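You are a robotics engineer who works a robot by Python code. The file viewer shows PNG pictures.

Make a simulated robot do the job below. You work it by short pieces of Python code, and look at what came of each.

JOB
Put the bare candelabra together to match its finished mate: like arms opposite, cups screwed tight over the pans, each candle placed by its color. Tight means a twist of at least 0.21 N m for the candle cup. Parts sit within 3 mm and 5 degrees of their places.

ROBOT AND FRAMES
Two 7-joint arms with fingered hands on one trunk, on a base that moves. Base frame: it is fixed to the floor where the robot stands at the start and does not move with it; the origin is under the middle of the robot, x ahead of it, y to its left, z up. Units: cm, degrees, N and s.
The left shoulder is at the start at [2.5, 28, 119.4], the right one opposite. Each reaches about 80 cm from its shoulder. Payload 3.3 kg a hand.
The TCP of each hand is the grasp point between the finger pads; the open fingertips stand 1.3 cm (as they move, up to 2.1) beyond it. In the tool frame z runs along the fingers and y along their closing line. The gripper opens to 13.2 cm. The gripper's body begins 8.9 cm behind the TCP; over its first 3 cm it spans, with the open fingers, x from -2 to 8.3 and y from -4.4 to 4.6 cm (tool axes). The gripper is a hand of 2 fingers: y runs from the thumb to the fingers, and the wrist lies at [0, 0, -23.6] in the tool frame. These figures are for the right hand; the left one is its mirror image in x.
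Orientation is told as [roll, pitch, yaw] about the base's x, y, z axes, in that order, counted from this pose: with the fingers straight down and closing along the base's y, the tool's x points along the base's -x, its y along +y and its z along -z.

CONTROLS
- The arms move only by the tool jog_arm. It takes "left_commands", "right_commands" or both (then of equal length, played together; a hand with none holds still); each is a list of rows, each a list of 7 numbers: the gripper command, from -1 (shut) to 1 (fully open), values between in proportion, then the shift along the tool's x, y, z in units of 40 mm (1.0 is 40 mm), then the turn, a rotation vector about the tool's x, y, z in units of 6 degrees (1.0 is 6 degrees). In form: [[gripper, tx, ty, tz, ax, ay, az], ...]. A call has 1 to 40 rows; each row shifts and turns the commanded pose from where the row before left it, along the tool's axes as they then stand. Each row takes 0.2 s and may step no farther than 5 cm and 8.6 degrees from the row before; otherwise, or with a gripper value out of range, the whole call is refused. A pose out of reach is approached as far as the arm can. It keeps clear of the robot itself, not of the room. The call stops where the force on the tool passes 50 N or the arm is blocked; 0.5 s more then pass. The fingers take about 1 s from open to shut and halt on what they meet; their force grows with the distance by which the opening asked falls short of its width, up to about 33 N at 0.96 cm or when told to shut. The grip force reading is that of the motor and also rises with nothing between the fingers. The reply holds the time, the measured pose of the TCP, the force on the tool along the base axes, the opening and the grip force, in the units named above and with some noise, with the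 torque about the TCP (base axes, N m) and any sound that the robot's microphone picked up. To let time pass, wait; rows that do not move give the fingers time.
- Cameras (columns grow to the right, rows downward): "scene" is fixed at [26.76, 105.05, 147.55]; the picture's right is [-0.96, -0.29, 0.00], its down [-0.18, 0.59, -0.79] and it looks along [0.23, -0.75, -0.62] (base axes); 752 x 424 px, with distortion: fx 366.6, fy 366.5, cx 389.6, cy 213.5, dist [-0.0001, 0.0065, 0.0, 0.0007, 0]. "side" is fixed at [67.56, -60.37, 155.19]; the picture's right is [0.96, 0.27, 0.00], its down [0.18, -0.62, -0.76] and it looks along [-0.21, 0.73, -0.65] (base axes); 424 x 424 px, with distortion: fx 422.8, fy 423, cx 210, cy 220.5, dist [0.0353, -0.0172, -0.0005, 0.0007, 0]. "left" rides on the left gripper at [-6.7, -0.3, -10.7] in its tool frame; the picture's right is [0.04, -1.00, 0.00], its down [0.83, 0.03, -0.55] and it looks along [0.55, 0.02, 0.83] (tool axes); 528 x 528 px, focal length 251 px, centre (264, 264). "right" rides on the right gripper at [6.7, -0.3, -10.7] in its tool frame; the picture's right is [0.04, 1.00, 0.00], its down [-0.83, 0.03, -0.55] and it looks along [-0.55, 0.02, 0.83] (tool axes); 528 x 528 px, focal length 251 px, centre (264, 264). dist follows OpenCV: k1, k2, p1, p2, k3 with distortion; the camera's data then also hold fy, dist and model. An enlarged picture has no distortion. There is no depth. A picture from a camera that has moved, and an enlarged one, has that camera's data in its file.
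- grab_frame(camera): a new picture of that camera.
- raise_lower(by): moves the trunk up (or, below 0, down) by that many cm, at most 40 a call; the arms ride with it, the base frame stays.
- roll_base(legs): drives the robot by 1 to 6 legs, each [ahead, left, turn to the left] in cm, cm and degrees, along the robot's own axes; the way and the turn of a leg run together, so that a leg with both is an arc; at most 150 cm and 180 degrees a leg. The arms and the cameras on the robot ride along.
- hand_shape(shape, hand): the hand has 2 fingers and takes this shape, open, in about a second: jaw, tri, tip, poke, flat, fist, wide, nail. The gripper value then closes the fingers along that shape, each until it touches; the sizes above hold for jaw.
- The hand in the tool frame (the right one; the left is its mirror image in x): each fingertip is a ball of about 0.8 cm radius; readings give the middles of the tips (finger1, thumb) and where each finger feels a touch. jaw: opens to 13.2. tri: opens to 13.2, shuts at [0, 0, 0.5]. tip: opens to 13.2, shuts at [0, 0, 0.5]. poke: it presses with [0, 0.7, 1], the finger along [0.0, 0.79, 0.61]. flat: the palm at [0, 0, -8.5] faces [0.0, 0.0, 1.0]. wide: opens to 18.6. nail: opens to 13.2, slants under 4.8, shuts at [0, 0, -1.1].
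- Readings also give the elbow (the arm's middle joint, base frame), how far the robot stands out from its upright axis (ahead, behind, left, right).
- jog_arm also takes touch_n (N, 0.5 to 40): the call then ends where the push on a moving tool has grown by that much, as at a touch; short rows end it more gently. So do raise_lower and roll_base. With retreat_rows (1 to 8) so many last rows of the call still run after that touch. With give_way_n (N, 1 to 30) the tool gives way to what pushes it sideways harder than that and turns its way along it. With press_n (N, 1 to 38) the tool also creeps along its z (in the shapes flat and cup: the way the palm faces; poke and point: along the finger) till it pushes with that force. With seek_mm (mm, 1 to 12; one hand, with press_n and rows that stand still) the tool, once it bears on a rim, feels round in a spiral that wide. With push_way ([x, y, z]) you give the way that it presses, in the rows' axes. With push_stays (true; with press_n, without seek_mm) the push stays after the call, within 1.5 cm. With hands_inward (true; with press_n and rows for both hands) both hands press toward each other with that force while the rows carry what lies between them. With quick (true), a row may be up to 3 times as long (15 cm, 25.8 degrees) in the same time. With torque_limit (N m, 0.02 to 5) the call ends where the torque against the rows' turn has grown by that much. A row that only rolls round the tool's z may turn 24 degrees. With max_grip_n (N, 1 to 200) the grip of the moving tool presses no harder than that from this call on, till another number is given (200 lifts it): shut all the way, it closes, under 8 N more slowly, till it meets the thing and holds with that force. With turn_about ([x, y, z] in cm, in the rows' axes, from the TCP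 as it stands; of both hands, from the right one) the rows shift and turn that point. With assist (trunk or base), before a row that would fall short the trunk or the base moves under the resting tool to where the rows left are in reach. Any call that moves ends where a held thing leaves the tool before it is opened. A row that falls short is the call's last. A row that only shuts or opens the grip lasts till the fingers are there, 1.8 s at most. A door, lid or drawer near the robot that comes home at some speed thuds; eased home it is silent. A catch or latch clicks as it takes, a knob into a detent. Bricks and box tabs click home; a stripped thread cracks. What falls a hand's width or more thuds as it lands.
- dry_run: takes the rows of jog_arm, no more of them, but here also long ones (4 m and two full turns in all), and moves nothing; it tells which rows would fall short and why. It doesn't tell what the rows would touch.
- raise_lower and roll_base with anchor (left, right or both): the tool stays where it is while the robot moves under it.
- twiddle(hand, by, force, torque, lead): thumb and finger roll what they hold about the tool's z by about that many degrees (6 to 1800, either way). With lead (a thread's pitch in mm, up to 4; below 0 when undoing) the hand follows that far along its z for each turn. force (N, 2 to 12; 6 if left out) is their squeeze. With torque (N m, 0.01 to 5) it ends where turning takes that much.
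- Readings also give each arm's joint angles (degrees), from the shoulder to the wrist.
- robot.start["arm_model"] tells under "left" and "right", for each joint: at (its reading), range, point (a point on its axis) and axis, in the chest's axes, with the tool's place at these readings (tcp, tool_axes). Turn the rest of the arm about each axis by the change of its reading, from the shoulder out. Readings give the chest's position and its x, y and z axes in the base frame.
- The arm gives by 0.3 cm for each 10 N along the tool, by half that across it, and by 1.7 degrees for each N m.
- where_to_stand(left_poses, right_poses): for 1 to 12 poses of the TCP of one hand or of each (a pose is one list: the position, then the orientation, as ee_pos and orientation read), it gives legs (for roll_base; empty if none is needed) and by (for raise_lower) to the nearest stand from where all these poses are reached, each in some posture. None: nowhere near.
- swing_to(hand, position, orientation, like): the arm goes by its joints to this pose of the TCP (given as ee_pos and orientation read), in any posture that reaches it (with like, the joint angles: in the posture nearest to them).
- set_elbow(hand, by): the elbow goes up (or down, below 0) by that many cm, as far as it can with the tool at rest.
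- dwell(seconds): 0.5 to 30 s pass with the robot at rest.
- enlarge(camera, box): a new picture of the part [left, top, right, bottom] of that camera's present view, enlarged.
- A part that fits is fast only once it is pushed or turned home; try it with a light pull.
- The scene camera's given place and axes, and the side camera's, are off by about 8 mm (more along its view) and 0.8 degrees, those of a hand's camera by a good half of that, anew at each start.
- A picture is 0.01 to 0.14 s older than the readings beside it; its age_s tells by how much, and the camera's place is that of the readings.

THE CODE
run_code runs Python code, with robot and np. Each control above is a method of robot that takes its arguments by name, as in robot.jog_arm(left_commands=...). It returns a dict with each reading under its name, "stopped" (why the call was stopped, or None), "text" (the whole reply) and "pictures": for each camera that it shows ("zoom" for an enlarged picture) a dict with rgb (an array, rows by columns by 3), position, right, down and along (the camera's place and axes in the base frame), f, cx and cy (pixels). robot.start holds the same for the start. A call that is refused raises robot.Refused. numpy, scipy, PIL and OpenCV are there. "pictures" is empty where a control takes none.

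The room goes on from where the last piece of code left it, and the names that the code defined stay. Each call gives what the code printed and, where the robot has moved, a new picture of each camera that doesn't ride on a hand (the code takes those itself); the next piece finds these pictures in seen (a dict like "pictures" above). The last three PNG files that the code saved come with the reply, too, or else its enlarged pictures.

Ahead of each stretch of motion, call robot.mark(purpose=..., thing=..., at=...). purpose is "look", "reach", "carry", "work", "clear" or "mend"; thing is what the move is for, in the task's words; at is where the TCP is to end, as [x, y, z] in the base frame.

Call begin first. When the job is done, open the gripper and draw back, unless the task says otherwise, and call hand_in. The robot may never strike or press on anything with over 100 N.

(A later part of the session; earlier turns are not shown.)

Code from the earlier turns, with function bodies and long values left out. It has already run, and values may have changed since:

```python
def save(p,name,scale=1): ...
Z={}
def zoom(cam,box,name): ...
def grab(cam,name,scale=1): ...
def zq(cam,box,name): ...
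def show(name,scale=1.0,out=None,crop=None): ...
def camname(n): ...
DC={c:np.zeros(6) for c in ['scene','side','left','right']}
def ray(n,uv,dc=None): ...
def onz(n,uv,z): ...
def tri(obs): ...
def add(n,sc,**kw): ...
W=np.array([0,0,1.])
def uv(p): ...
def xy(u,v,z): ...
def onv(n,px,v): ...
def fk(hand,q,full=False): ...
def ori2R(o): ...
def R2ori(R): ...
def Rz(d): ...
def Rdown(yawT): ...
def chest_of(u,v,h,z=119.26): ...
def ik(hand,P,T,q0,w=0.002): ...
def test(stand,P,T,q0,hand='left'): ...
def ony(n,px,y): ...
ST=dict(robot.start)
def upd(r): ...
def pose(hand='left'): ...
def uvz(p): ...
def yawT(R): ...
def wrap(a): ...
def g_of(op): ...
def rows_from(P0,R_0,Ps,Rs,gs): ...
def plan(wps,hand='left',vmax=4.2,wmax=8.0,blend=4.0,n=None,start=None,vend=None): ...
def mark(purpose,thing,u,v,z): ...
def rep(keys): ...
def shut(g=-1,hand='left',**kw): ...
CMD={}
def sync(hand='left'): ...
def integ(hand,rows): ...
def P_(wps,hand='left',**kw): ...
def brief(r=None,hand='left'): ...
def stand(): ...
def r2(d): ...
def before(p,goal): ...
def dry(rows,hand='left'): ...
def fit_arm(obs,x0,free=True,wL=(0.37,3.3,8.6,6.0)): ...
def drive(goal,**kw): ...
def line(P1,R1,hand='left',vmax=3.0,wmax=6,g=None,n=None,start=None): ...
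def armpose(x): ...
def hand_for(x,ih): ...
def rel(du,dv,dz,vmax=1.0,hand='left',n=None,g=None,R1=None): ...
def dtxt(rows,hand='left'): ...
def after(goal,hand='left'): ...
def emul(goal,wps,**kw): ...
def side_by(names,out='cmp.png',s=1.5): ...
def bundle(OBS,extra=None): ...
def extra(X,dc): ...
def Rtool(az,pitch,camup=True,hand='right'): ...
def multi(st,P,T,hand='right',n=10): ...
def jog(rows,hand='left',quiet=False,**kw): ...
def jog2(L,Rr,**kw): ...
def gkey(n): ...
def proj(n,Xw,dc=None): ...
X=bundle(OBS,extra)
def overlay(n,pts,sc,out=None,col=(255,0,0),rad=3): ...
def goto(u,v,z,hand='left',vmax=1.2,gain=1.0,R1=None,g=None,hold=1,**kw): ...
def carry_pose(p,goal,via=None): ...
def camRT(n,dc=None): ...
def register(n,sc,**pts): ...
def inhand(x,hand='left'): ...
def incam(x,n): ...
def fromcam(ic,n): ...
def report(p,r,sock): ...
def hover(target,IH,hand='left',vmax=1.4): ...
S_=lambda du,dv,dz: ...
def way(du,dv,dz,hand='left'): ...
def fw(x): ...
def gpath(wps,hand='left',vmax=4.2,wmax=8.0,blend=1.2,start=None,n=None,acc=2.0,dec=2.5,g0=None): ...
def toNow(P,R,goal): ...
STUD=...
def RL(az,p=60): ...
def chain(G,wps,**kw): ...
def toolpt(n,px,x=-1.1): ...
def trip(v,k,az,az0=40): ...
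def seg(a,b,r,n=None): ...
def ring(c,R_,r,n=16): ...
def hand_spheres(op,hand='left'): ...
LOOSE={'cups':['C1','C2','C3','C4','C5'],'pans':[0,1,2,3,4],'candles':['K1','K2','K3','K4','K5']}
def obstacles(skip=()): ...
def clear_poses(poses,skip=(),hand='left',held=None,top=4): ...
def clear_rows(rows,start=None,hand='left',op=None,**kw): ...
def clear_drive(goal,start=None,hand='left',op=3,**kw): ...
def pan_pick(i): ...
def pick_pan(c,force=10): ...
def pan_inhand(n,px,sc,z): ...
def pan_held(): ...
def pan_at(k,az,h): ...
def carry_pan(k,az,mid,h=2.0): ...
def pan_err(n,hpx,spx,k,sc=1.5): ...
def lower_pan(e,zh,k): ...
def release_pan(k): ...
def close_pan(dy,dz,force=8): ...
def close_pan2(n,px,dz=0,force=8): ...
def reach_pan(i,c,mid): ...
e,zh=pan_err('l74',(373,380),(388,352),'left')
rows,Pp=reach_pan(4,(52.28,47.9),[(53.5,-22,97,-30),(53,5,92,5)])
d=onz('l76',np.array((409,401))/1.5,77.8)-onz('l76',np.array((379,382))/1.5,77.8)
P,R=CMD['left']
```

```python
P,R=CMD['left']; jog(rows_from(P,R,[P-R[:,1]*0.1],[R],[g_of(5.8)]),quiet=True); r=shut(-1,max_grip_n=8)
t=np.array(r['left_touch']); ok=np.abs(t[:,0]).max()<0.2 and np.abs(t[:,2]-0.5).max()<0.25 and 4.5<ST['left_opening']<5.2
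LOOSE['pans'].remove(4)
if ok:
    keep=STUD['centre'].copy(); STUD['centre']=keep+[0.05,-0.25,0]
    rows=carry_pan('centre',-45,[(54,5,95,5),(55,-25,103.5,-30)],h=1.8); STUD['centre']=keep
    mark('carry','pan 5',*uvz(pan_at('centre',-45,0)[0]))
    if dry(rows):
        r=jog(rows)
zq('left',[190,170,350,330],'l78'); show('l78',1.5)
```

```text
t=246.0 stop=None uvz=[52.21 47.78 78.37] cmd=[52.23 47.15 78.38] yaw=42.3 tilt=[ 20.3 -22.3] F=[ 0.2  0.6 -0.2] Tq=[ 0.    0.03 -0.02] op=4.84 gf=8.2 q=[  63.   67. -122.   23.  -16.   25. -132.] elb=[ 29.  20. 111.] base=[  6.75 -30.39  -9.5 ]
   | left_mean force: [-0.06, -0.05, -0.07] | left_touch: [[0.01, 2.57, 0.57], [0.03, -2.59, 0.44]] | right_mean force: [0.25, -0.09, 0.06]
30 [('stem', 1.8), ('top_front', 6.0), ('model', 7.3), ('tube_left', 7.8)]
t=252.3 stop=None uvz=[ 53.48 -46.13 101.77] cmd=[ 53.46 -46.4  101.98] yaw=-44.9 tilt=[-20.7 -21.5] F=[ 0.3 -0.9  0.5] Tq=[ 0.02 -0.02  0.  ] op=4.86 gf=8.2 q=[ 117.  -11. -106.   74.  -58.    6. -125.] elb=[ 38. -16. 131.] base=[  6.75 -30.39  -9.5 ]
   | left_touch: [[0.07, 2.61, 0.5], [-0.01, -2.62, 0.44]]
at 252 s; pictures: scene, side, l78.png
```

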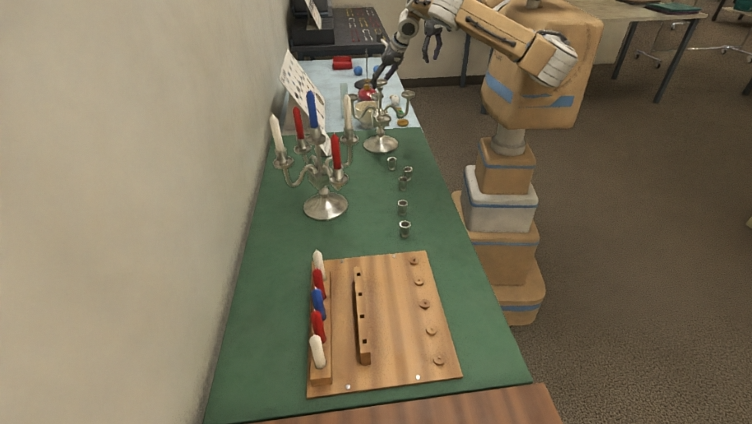

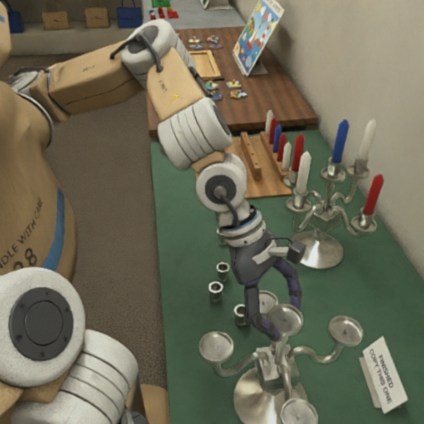

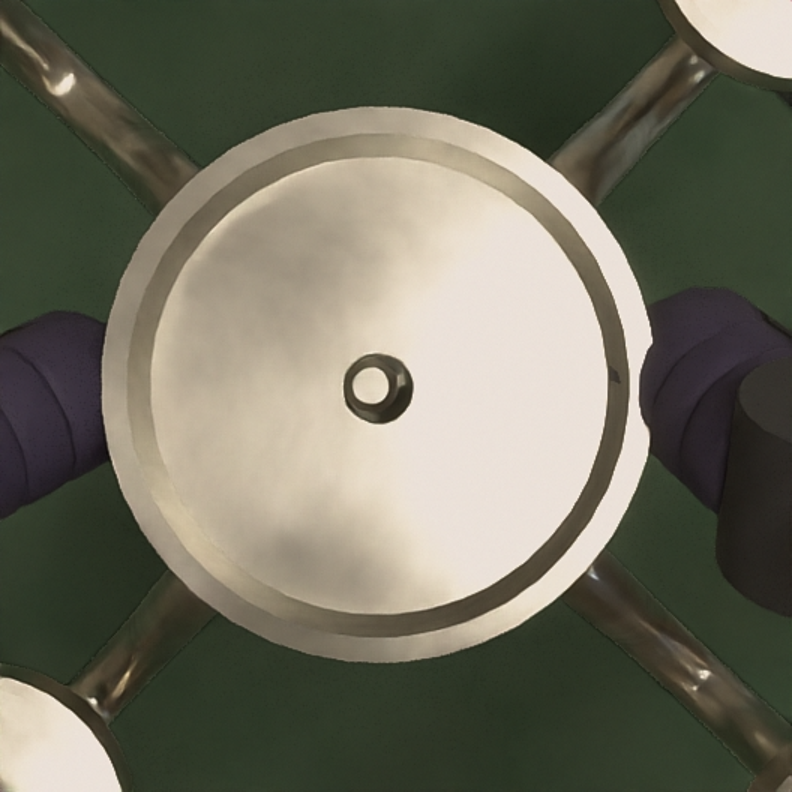

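```python
e,zh=pan_err('l78',(378,388),(371,385),'centre')
r=lower_pan(e*0.9,zh,'centre')
zq('left',[190,170,350,330],'l79'); show('l79',1.5)
zq('scene',[335,70,425,130],'s60'); show('s60',2)
```

```text
stud-hole [ 0.09  0.04 -0.66] hole z 101.12
t=254.7 stop=stopped in row 8 (left hand): the force on the tool changed by as much as was asked; the commanded pose now lies on the row's line, as far along as the tool got uvz=[ 53.56 -46.   100.19] cmd=[ 53.54 -46.36 100.24] yaw=-44.9 tilt=[-20.7 -21.5] F=[ 0.2 -0.2  0.2] Tq=[ 0.   -0.02  0.01] op=4.86 gf=7.9 q=[ 115.  -11. -107.   74.  -57.    4. -125.] elb=[ 38. -16. 130.] base=[  6.75 -30.39  -9.5 ]
   | left_touch: [[0.06, 2.65, 0.47], [-0.03, -2.5, 0.42]] | stopped in row 8 (left hand): the force on the tool changed by as much as was asked; the commanded pose now lies on the row's line, as far along as the tool got
pan over seat 0.01
at 255 s; pictures: scene, side, l79.png, s60.png
```

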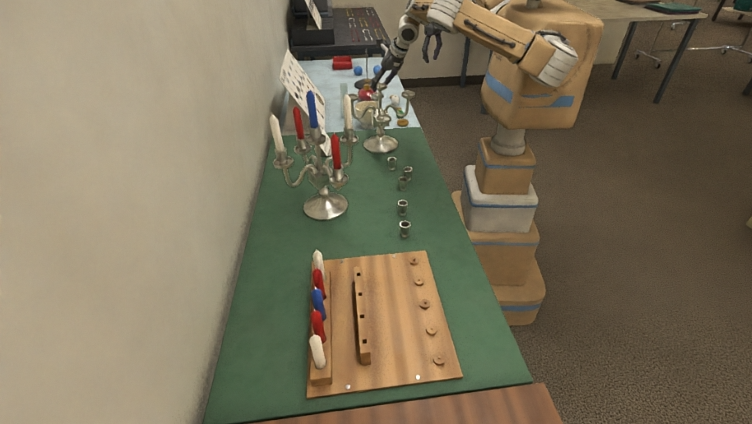

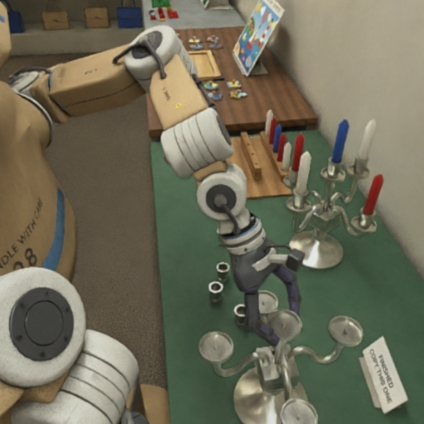

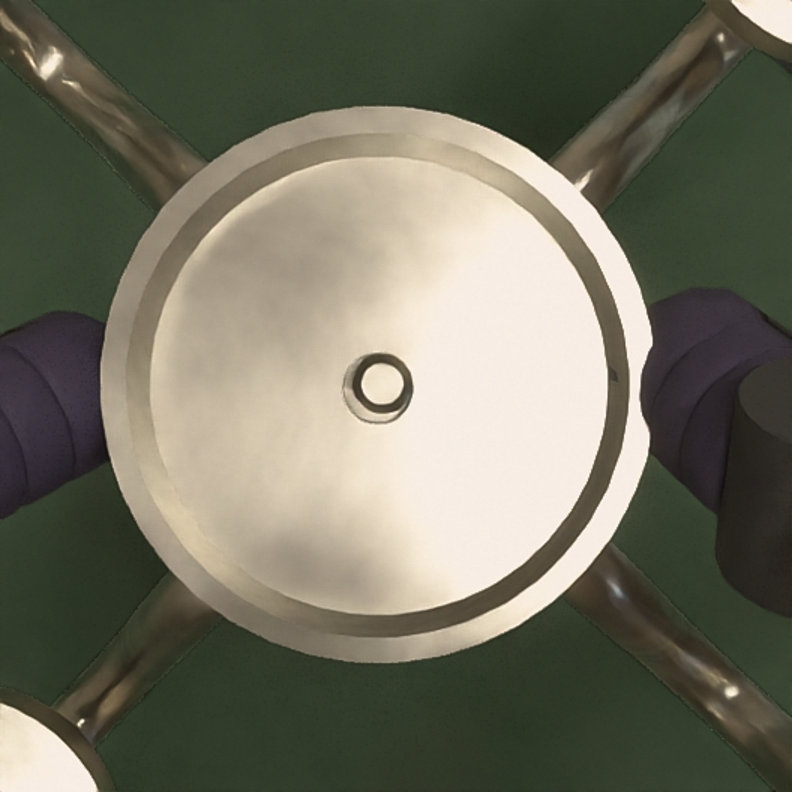

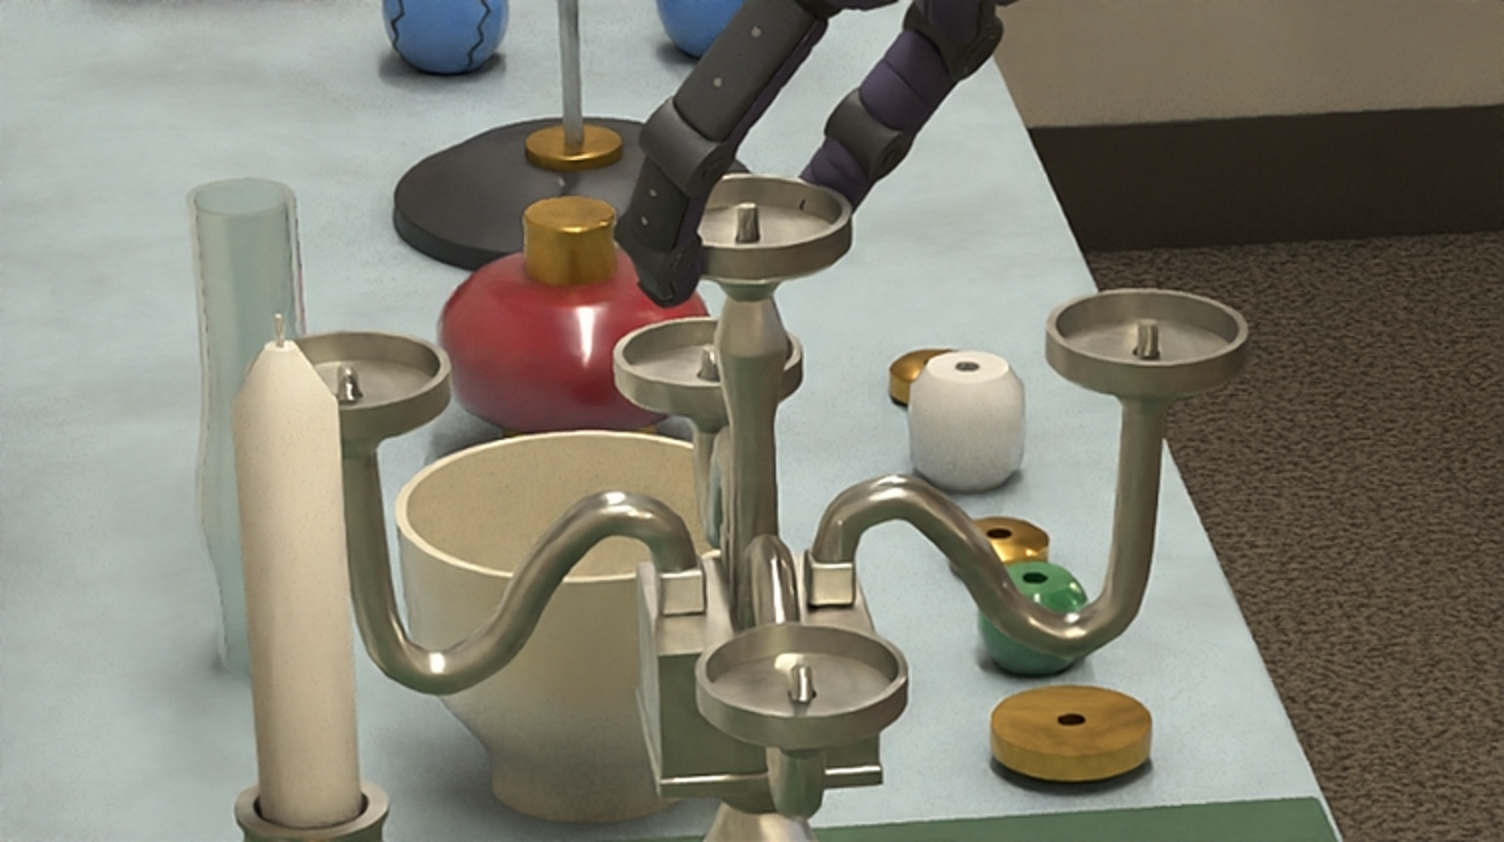

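```python
zq('scene',[385,195,425,243],'s61'); 
p=uvz(X['C1'])
overlay('s61',[xy(p[0]+s*r_,p[1],z) for r_,z in [(1.47,80.05),(1.3,79.5),(1.3,79),(1.3,78.5),(1.3,78),(1.3,77.5),(1.0,76.0),(1.0,76.5)] for s in (1,-1)],2,'o1',rad=2)
def VH(yaw): return Rdown(yaw)
def ctrip(c,k,y0,y1):
    p=uvz(X[c]); s=STUD[k]
    return [(xy(p[0],p[1],88),VH(y0),0),(xy(p[0],p[1],79.4),VH(y0),0),(xy(p[0],p[1],88),VH(y0),0),(xy(52,min(p[1]-5,-15),105),VH((y0+y1)/2),0),(xy(s[0],s[1],108),VH(y1),0),(xy(s[0],s[1],s[2]+3.6),VH(y1),0)]+[(xy(s[0],s[1],s[2]+3.6),VH(y1-a),0) for a in (90,180,270)]
for G,jobs in [(tuple(stand()),[('C1','left'),('C2','front')]),((9,-33,-12),[('C1','left'),('C2','front')]),((10,-39,-25),[('C2','front'),('C3','right'),('C4','back'),('C5','centre')])]:
    st=after(G)
    w0=[(st[0]+xy(0,0,5),st[1],0),(xy(53,-25,104),VH(20),0)]
    for c,k in jobs:
        print(np.round(G),c,k,chain(G,w0+ctrip(c,k,90,180),vmax=12,wmax=25))
```

```text
[  7. -30. -10.] C1 left (24, "left hand would fall short: row 12, 13, 14, 15, 16, 17, 18, 19, 20, 21, 22, 23, 24 (row 12: the arm would meet the robot's body; short by 4.5 cm and 1")
[  7. -30. -10.] C2 front (24, "left hand would fall short: row 12, 13, 14, 15, 16, 17, 18, 19, 20, 21, 22, 23, 24 (row 12: the arm would meet the robot's body; short by 8.8 cm and 1")
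[  9 -33 -12] C1 left (24, 'every row is in reach')
[  9 -33 -12] C2 front (24, "left hand would fall short: row 12, 13, 14, 15, 16, 17, 18, 19, 20, 21, 22, 23, 24 (row 12: the arm would meet the robot's body; short by 2.3 cm and 3")
[ 10 -39 -25] C2 front (25, 'left hand would fall short: row 6, 7, 8, 9, 10 (row 6: joint 3, 5 at its end (1 is at the shoulder); short by 1.7 cm and 4.0 degrees; another posture ')
[ 10 -39 -25] C3 right (25, "left hand would fall short: row 13, 14, 15, 16, 17, 18, 19, 20, 21, 22, 23, 24, 25 (row 13: the arm would meet the robot's body; short by 3.7 cm and 4")
[ 10 -39 -25] C4 back (24, 'left hand would fall short: row 24 (row 24: joint 3, 7 at its end (1 is at the shoulder); short by 0.1 cm and 8.0 degrees; another posture of the arm ')
[ 10 -39 -25] C5 centre (23, 'every row is in reach')
at 255 s; pictures: scene, side, o1.png
```

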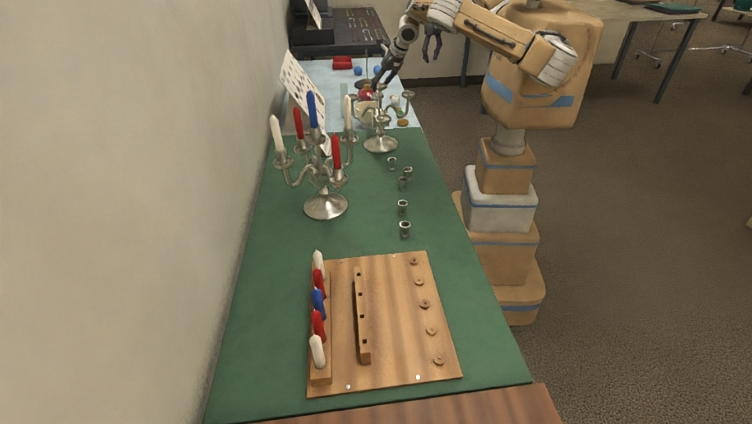

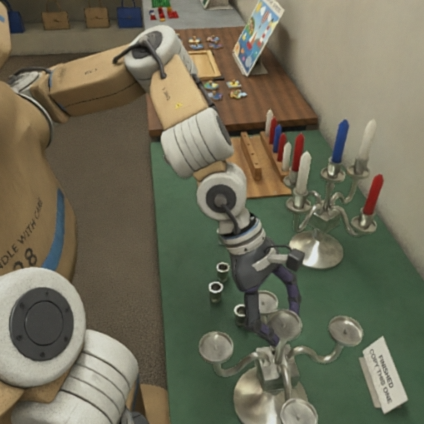

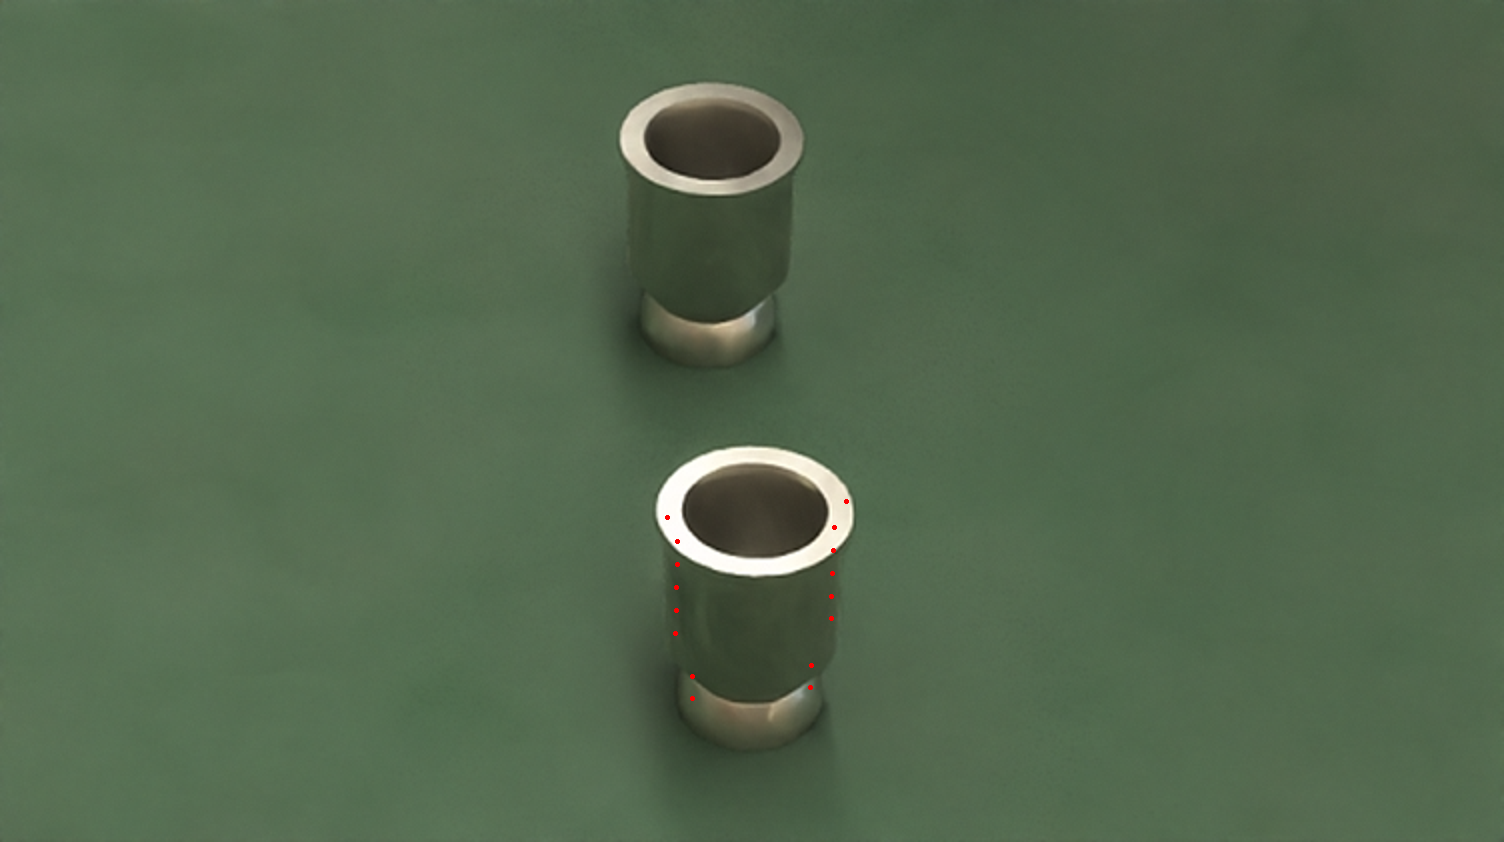

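```python
def ctrip(c,k,y0,y1):
    p=uvz(X[c]); s=STUD[k]
    return [(xy(p[0],p[1],88),VH(y0),0),(xy(p[0],p[1],79.4),VH(y0),0),(xy(p[0],p[1],88),VH(y0),0),(xy(52,min(p[1]-5,-22),103),VH((y0+y1)/2),0),(xy(s[0],s[1],s[2]+10),VH(y1),0),(xy(s[0],s[1],s[2]+3.6),VH(y1),0)]+[(xy(s[0],s[1],s[2]+3.6),VH(y1-a),0) for a in (90,180,240)]
for G,jobs in [((11,-33,-14),[('C1','left'),('C2','front'),('C2','centre')]),((12,-31,-16),[('C1','left'),('C2','front'),('C2','centre')]),((12,-33,-18),[('C1','left'),('C2','front'),('C2','centre')]),((12,-36,-32),[('C3','front'),('C3','right'),('C4','back'),('C5','right'),('C5','centre')]),((12.5,-35,-38),[('C3','front'),('C3','right'),('C4','back'),('C5','right'),('C5','centre')])]:
    st=after(G)
    w0=[(st[0]+xy(0,0,5),st[1],0),(xy(54,-27,104),VH(20),0)]
    for c,k in jobs:
        n_,t_=chain(G,w0+ctrip(c,k,90,180),vmax=12,wmax=25); print(G,c,k,n_,t_.replace('left hand would fall short','SHORT')[:125])
```

```text
(11, -33, -14) C1 left 23 every row is in reach
(11, -33, -14) C2 front 23 SHORT: row 13, 14, 15, 16, 17, 18, 19, 20, 21, 22, 23 (row 13: the arm would meet the robot's body; short by 6.1 cm and 7.0 d
(11, -33, -14) C2 centre 22 SHORT: row 12, 13, 14, 15, 16, 17, 18, 19, 20, 21, 22 (row 12: the arm would meet the robot's body; short by 7.0 cm and 13.0 
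(12, -31, -16) C1 left 23 every row is in reach
(12, -31, -16) C2 front 23 SHORT: row 13, 14, 15, 16, 17, 18, 19, 20, 21, 22, 23 (row 13: the arm would meet the robot's body; short by 7.0 cm and 8.0 d
(12, -31, -16) C2 centre 23 SHORT: row 12, 13, 14, 15, 16, 17, 18, 19, 20, 21, 22, 23 (row 12: the arm would meet the robot's body; short by 2.5 cm and 5
(12, -33, -18) C1 left 23 every row is in reach
(12, -33, -18) C2 front 23 SHORT: row 13, 14, 15, 16, 17, 18, 19, 20, 21, 22, 23 (row 13: the arm would meet the robot's body; short by 0.9 cm and 1.0 d
(12, -33, -18) C2 centre 23 SHORT: row 13, 14, 15, 16, 17, 18, 19, 20, 21, 22, 23 (row 13: the arm would meet the robot's body; short by 5.0 cm and 6.0 d
(12, -36, -32) C3 front 23 SHORT: row 6, 7, 8, 9, 10 (row 6: joint 3, 4 at its end (1 is at the shoulder); short by 1.7 cm and 6.0 degrees; another post
(12, -36, -32) C3 right 24 SHORT: row 6, 7, 8, 9, 10 (row 6: joint 3, 4 at its end (1 is at the shoulder); short by 0.9 cm and 3.0 degrees; another post
(12, -36, -32) C4 back 23 SHORT: row 6, 7, 8, 9, 10 (row 6: joint 3, 4 at its end (1 is at the shoulder); short by 1.5 cm and 5.0 degrees; another post
(12, -36, -32) C5 right 23 every row is in reach
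(12, -36, -32) C5 centre 23 every row is in reach
(12.5, -35, -38) C3 front 23 SHORT: row 6, 7, 8, 9, 10, 11 (row 6: joint 3, 4 at its end (1 is at the shoulder); short by 6.6 cm and 21.0 degrees; another
(12.5, -35, -38) C3 right 24 SHORT: row 6, 7, 8, 9, 10, 11 (row 6: joint 3, 4 at its end (1 is at the shoulder); short by 6.3 cm and 21.0 degrees; another
(12.5, -35, -38) C4 back 23 SHORT: row 6, 7, 8, 9, 10 (row 6: joint 3, 4 at its end (1 is at the shoulder); short by 5.6 cm and 21.0 degrees; another pos
(12.5, -35, -38) C5 right 23 every row is in reach
(12.5, -35, -38) C5 centre 23 every row is in reach
at 255 s; pictures: scene, side
```

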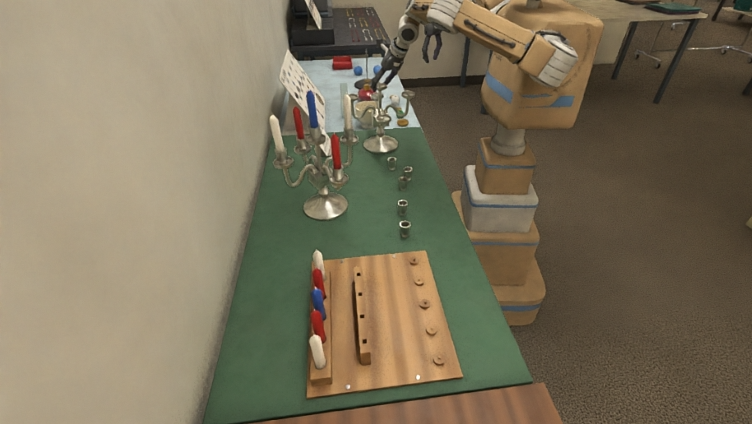

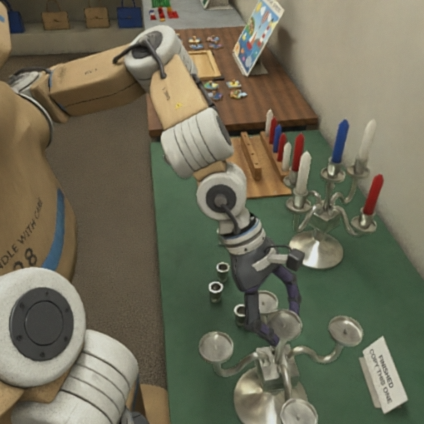

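```python
for G,jobs in [((10,-36,-16),[('C1','left'),('C2','front')]),((10.5,-36,-17),[('C1','left'),('C2','front')]),((9.5,-39.5,-29),[('C3','right'),('C3','back'),('C4','back'),('C4','right'),('C5','centre')]),((10,-40,-27),[('C3','right'),('C4','back'),('C5','centre')])]:
    st=after(G)
    w0=[(st[0]+xy(0,0,5),st[1],0),(xy(55,-28,104),VH(20),0)]
    for c,k in jobs:
        n_,t_=chain(G,w0+ctrip(c,k,90,180),vmax=9,wmax=20); print(G,c,k,n_,t_.replace('left hand would fall short','SHORT')[:125])
```

```text
(10, -36, -16) C1 left 30 every row is in reach
(10, -36, -16) C2 front 29 every row is in reach
(10.5, -36, -17) C1 left 30 every row is in reach
(10.5, -36, -17) C2 front 29 every row is in reach
(9.5, -39.5, -29) C3 right 30 every row is in reach
(9.5, -39.5, -29) C3 back 29 every row is in reach
(9.5, -39.5, -29) C4 back 29 every row is in reach
(9.5, -39.5, -29) C4 right 30 every row is in reach
(9.5, -39.5, -29) C5 centre 28 every row is in reach
(10, -40, -27) C3 right 30 every row is in reach
(10, -40, -27) C4 back 29 every row is in reach
(10, -40, -27) C5 centre 28 every row is in reach
at 255 s; pictures: scene, side
```

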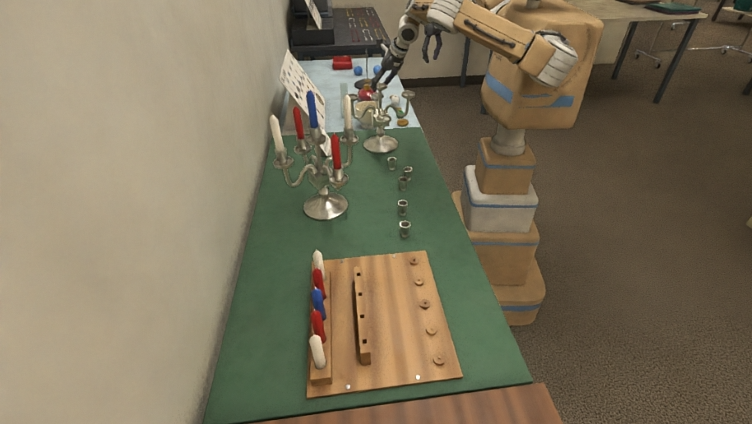

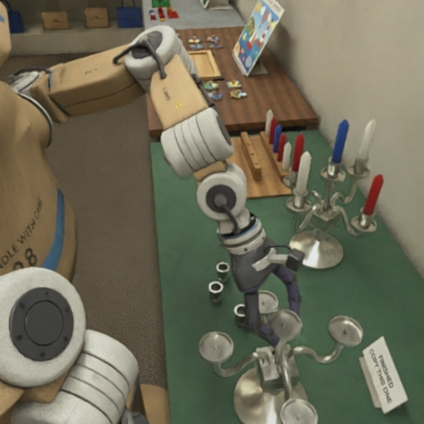

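```python
S1=(10.2,-36,-16.5); S2=(9.7,-39.7,-28.5)
release_pan('centre')
P,R=CMD['left']; c=uvz(X['C1']); g=g_of(5.0)
rows=gpath([(P+W*3.5,R,g_of(6.8),2.5),(xy(53.5,-28,103),RL(-15,72),g_of(6)),(xy(52.5,-5,93),VH(50),g),(xy(c[0],c[1]-0.2,86),VH(85),g),(xy(c[0],c[1]-0.2,82.3),VH(90),g,2.5)],blend=1.3)
print(len(rows),clear_rows(rows))
mark('reach','cup 1',c[0],c[1],79.35)
if dry(rows):
    jog(rows+[[g,0,0,0,0,0,0]])
    zq('left',[170,120,370,320],'l80'); show('l80',1.5)
    zq('scene',[335,70,425,130],'s62'); show('s62',1.5)
```

```text
23 [('top_centre', 0.8), ('C1', 0.9), ('stem', 2.7), ('top_back', 5.7)]
t=262.1 stop=None uvz=[52.58  8.43 82.39] cmd=[52.7   7.98 82.3 ] yaw=90.3 tilt=[ 0.2 -0.2] F=[ 0.3 -0.3  0. ] Tq=[-0.01  0.02  0.03] op=4.93 gf=0.0 q=[ 103.   57. -126.   88.  -64.    7.  -49.] elb=[ 36.  16. 121.] base=[  6.75 -30.39  -9.5 ]
at 262 s; pictures: scene, side, l80.png, s62.png
```

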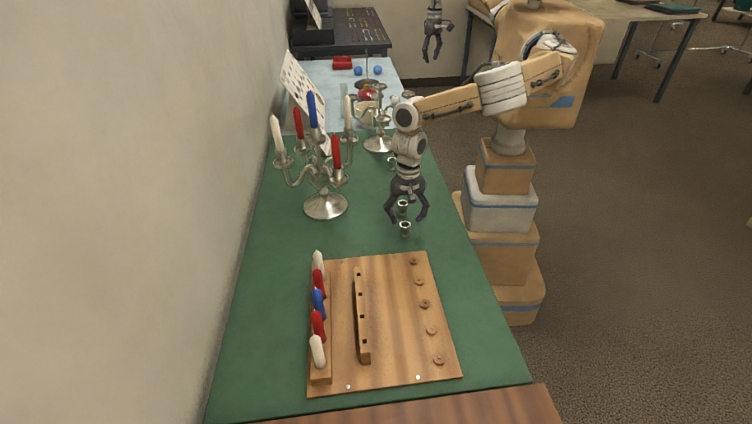

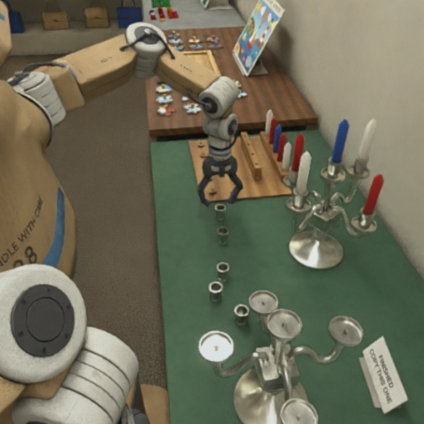

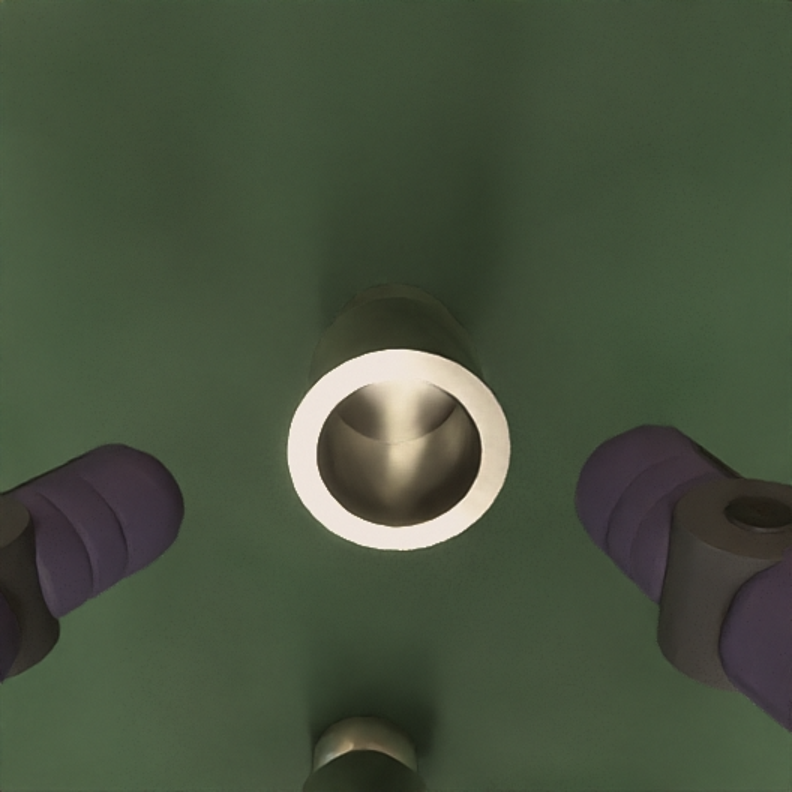

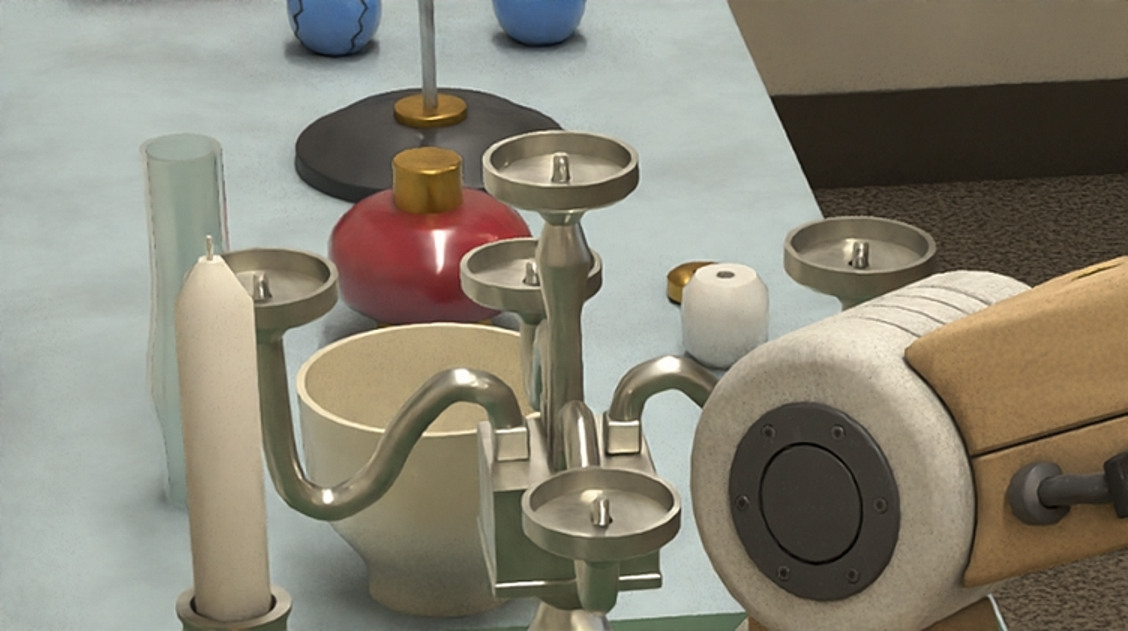

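```python
def rim(n,l,r_,t,b,z,sc=1.5):
    cx=(l+r_)/2; cy=(t+b)/2
    pl,pr,pt,pb=[onz(n,np.array(q)/sc,z) for q in ((l,cy),(r_,cy),(cx,t),(cx,b))]
    c=(pt+pb)/2; e=(pr-pl)/np.linalg.norm(pr-pl); c=c+e*(((pl+pr)/2-c)@e)
    print('rim centre',uv(c),'dia',np.linalg.norm(pr-pl).round(2),np.linalg.norm(pt-pb).round(2)); return c
cc=rim('l80',288,511,349,551,80.05)
P,R=pose(); print('in tool',(R.T@(cc-P)).round(2), ST['left_fingertips'])
# where the camera sees the finger balls
for px in [(118,507),(641,490)]:
    t,d=ray('l80',np.array(px)/1.5); zt=P+R@np.array([0,0,0.5]); q=t+d*((zt-t)@R[:,2])/(d@R[:,2]); print((R.T@(q-P)).round(2))
```

```text
rim centre [52.61  8.02 80.05] dia 3.22 3.24
in tool [ 0.42 -0.03  2.34] [[0.03, 3.27, 0.48], [0.05, -3.36, 0.51]]
[0.07 3.62 0.5 ]
[ 0.08 -3.06  0.5 ]
at 262 s; pictures: none, as the robot has not moved
```

```python
P,R=pose(); os_=[];Cs=[]
for i in range(12):
    r=robot.enlarge(camera='left',box=[170,120,370,320]); p=r['pictures']['zoom']
    os_.append(R.T@(np.array(p['position'])-P)); Cs.append(R.T@np.array([p['right'],p['down'],p['along']]).T)
print([k for k in r if k!='pictures'])
print(np.round(os_,2)); print(np.mean(Cs,0).round(4)); print(p['f'],p['cx'],p['cy'])
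print(DC.keys(),np.round(DC['left'],4))
```

```text
['stopped', 'text', '2.64 times; it has an f, cx and cy of its own']
[[ -6.56  -0.11 -10.82]
 [ -6.56  -0.11 -10.82]
 [ -6.56  -0.11 -10.82]
 [ -6.56  -0.11 -10.82]
 [ -6.56  -0.11 -10.82]
 [ -6.56  -0.11 -10.82]
 [ -6.56  -0.11 -10.82]
 [ -6.56  -0.11 -10.82]
 [ -6.56  -0.11 -10.82]
 [ -6.56  -0.11 -10.82]
 [ -6.56  -0.11 -10.82]
 [ -6.56  -0.11 -10.82]]
[[ 0.04  0.83  0.55]
 [-1.    0.03  0.02]
 [ 0.   -0.55  0.83]]
662.4 248.2 380.2
dict_keys(['scene', 'side', 'left', 'right']) [-0.17  0.23  0.41  0.   -0.   -0.  ]
at 262 s; pictures: 573_zoom.png, 574_zoom.png, 575_zoom.png
```

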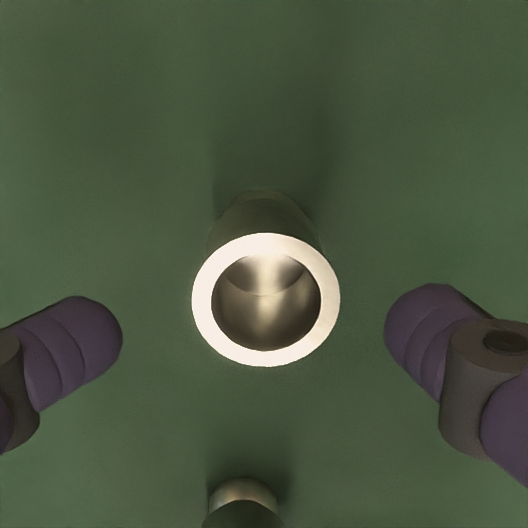

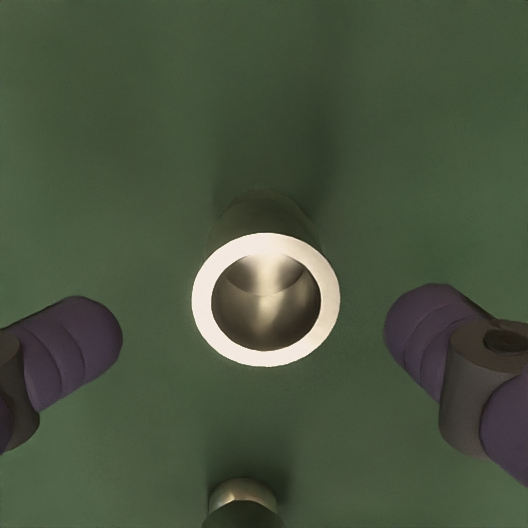

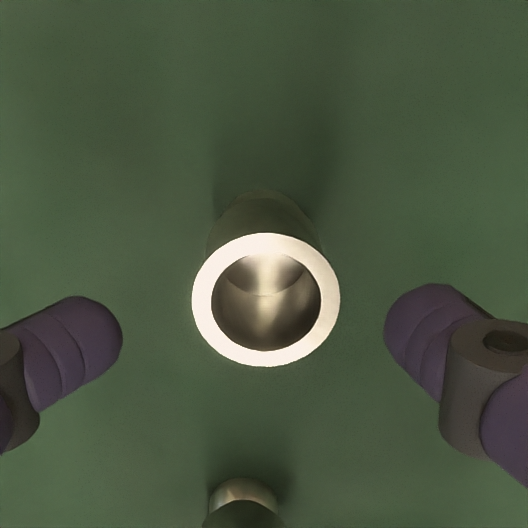

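```python
Ct=np.array([[0.04,-1,0],[0.83,0.03,-0.55],[0.55,0.02,0.83]]).T; u_,s_,vt_=np.linalg.svd(Ct); Ct=u_@vt_
CO=np.array([-6.7,-0.3,-10.7])
def tpose(n):
    camRT(n); R=Z[n]['_R']@Ct.T; return np.array(Z[n]['position'])-R@CO,R
BALL=np.array([-0.12,0.09,0])
def cup_off(n,l,r_,t,b,z=80.05):
    c=rim(n,l,r_,t,b,z); P,R=tpose(n); e=R.T@(c-P)-BALL; print('tool from picture',uv(P),'cup in tool',e.round(2)); return R@np.array([e[0],e[1],0]),P
d,Pm=cup_off('l80',288,511,349,551)
P,R=CMD['left']
jog(gpath([(P+d*0.75-W*1.0,R,g_of(4.7)),(P+d*0.75+W*(79.35-Pm[2]),R,g_of(4.0))],vmax=1.3)+[[g_of(4.0),0,0,0,0,0,0]])
zq('left',[170,150,370,350],'l81'); show('l81',1.5)
```

```text
rim centre [52.61  8.02 80.05] dia 3.22 3.24
tool from picture [52.35  8.3  82.5 ] cup in tool [ 0.41 -0.34  2.45]
t=263.4 stop=None uvz=[52.78  8.03 79.41] cmd=[52.95  7.68 79.15] yaw=90.3 tilt=[ 0.2 -0.2] F=[-0.2 -0.8 -0.5] Tq=[-0.01 -0.04  0.01] op=3.85 gf=0.0 q=[  98.   54. -126.   85.  -60.    6.  -49.] elb=[ 36.  16. 120.] base=[  6.75 -30.39  -9.5 ]
at 263 s; pictures: scene, side, l81.png
```

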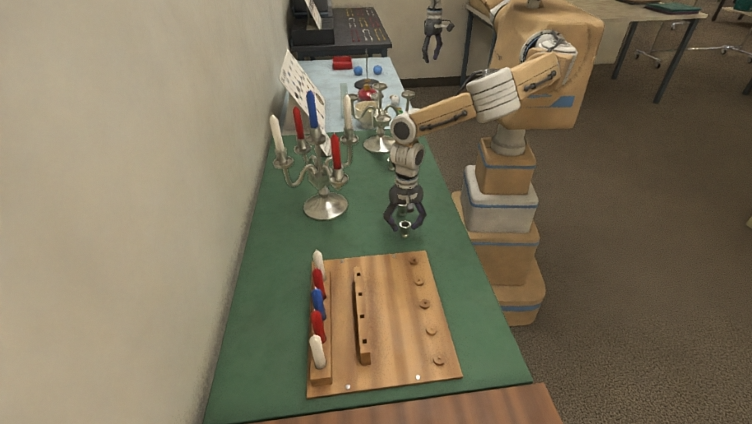

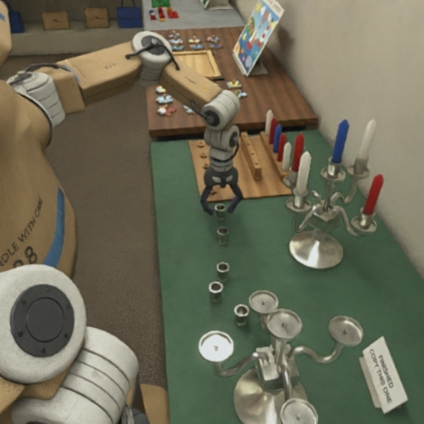

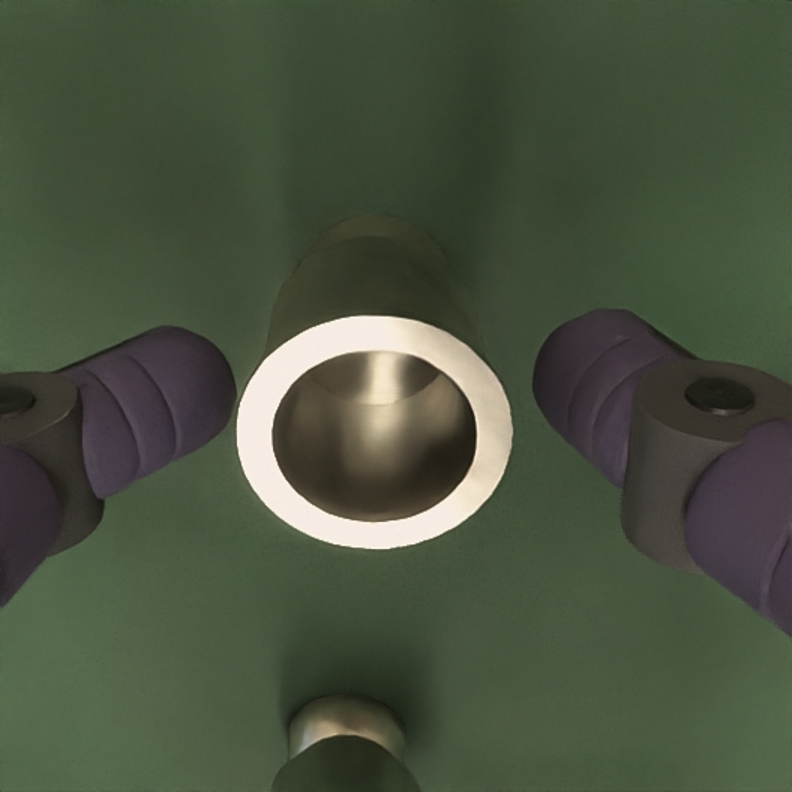

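```python
d,Pm=cup_off('l81',237,513,316,549); print(ST['left_fingertips'])
```

```text
rim centre [52.65  8.   80.05] dia 3.21 3.22
tool from picture [52.75  8.02 79.32] cup in tool [ 0.14  0.01 -0.73]
[[-0.01, 2.75, 0.48], [0.04, -2.8, 0.57]]
at 263 s; pictures: none, as the robot has not moved
```

```python
P,R=CMD['left']
jog(rows_from(P,R,[P+R[:,0]*0.06],[R],[g_of(3.4)]),quiet=True)
r=shut(-1,max_grip_n=16); print(ST['left_fingertips'])
zq('left',[170,150,370,350],'l82'); show('l82',1.5)
zq('scene',[385,205,425,243],'s63'); show('s63',1.5)
```

```text
t=265.3 stop=None uvz=[52.91  8.08 79.28] cmd=[52.95  7.62 79.15] yaw=90.3 tilt=[ 0.2 -0.2] F=[-0.4 -0.4  0.5] Tq=[-0.02 -0.05  0.  ] op=2.49 gf=15.5 q=[  98.   54. -126.   85.  -60.    6.  -49.] elb=[ 36.  16. 120.] base=[  6.75 -30.39  -9.5 ]
   | left_mean force: [-0.2, 0.12, 0.03] | left_touch: [[-0.02, 1.49, 0.5], [0.03, -1.35, 0.43]] | right_mean force: [0.05, 0.11, 0.09]
[[0.01, 2.02, 0.43], [-0.05, -2.0, 0.35]]
at 265 s; pictures: scene, side, l82.png, s63.png
```

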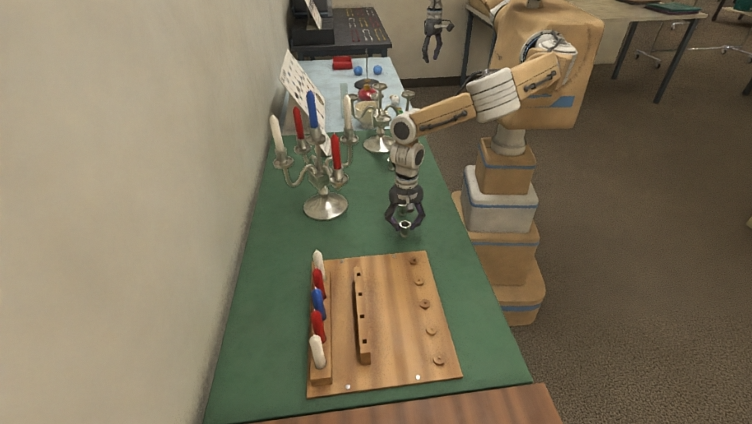

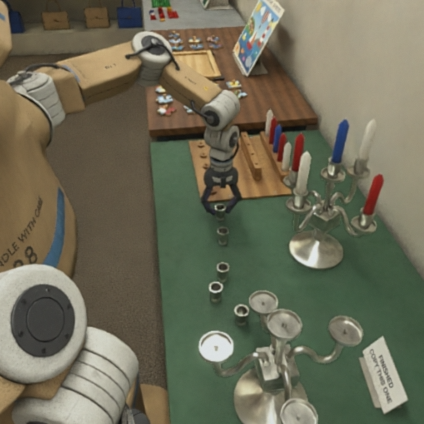

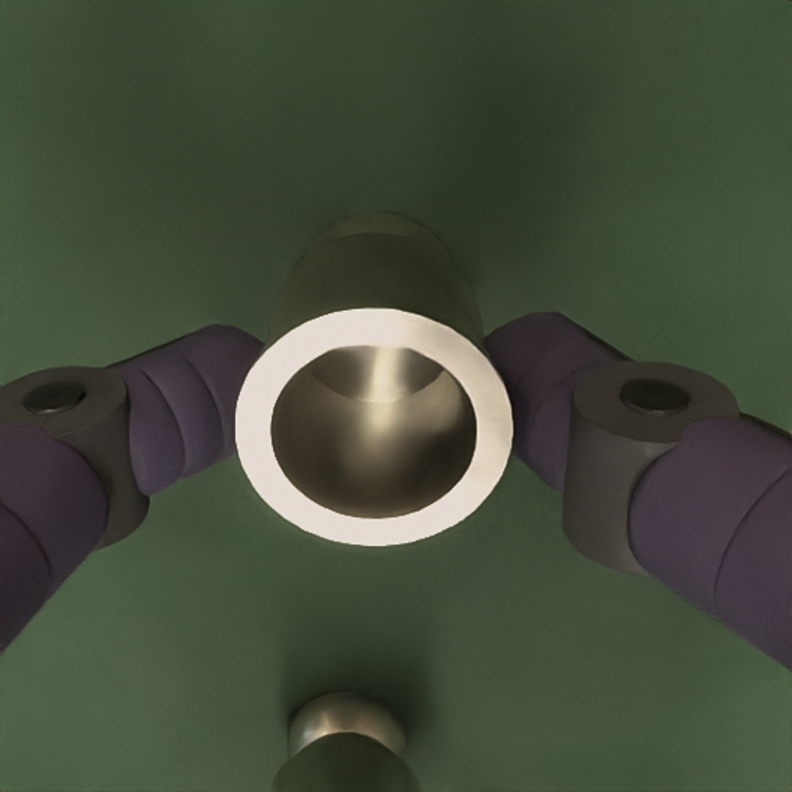

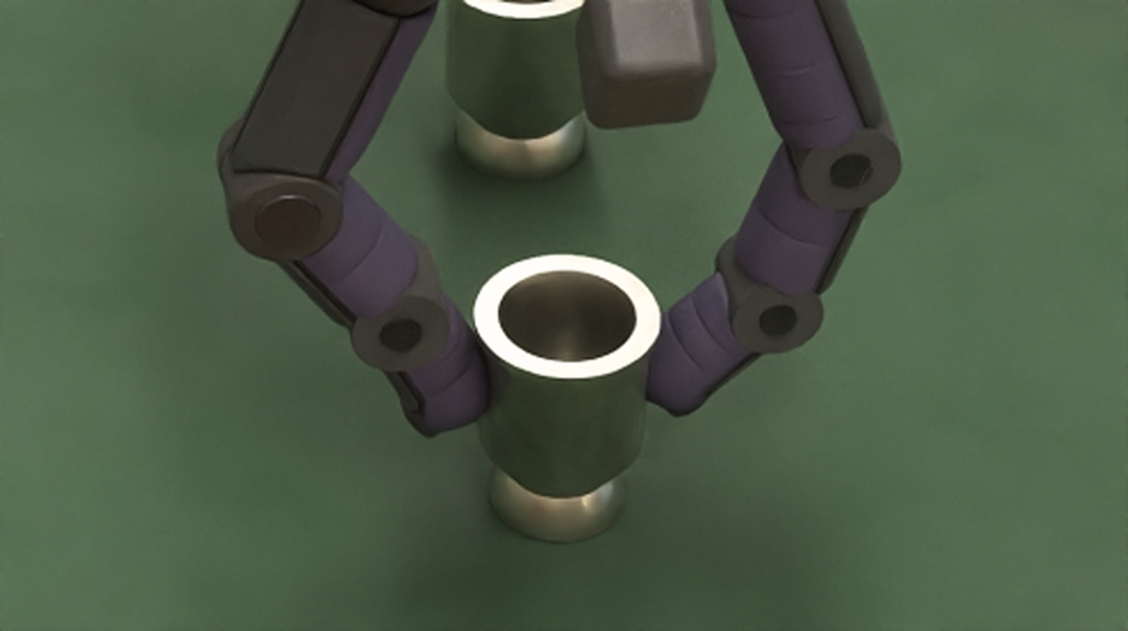

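```python
c=rim('l82',236,513,308,546,80.05); Pm,Rm=tpose('l82'); CUP=Rm.T@(c-Pm); print('cup rim in tool',CUP.round(2))
for z in (75.7,75.85,76.0,76.2): print(z,np.linalg.norm((onz('l82',np.array((376,211))/1.5,z)-c)[:2]).round(2))
zq('side',[240,280,310,350],'d64'); show('d64',2.5)
zq('side',[190,310,250,370],'d65'); zq('side',[315,300,375,360],'d66'); zq('side',[268,364,328,424],'d67'); side_by(['d65','d66','d67'],s=1.3)
LOOSE['cups'].remove('C1')
def cup_held(): return np.array(seg((0,0,0.4),(0,0,2.3),1.6))
def cup_at(k,yaw,gap):
    R=VH(yaw); s=STUD[k]; return xy(s[0],s[1],s[2]+1.13+gap+4.2)-R@CUP*np.array([0,0,1])-R@np.r_[CUP[:2],0],R
P,R=CMD['left']
Pb,Rb=toNow(xy(53,-24,101),VH(160),S1); print(uv(Pb),yawT(Rb))
rows=gpath([(P+W*5,R,-1,2.5),(Pb,Rb,-1)]); print(len(rows),clear_rows(rows,op=2.5,held=cup_held()),dtxt(rows),clear_drive(S1,start=(Pb,Rb),op=2.5,held=cup_held()))
```

```text
rim centre [52.73  7.96 80.05] dia 3.19 3.24
cup rim in tool [-0.09  0.1  -0.78]
75.7 1.14
75.85 1.19
76.0 1.25
76.2 1.32
[ 47.77 -13.26 101.  ] -193.0
14 [('C2', 5.0), ('model', 9.7), ('C3', 13.1), ('rack', 16.3)] every row is in reach [('top_left', 9.6), ('model', 10.0), ('tube_left', 12.1), ('top_centre', 14.7)]
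at 265 s; pictures: scene, side, d64.png, cmp.png
```

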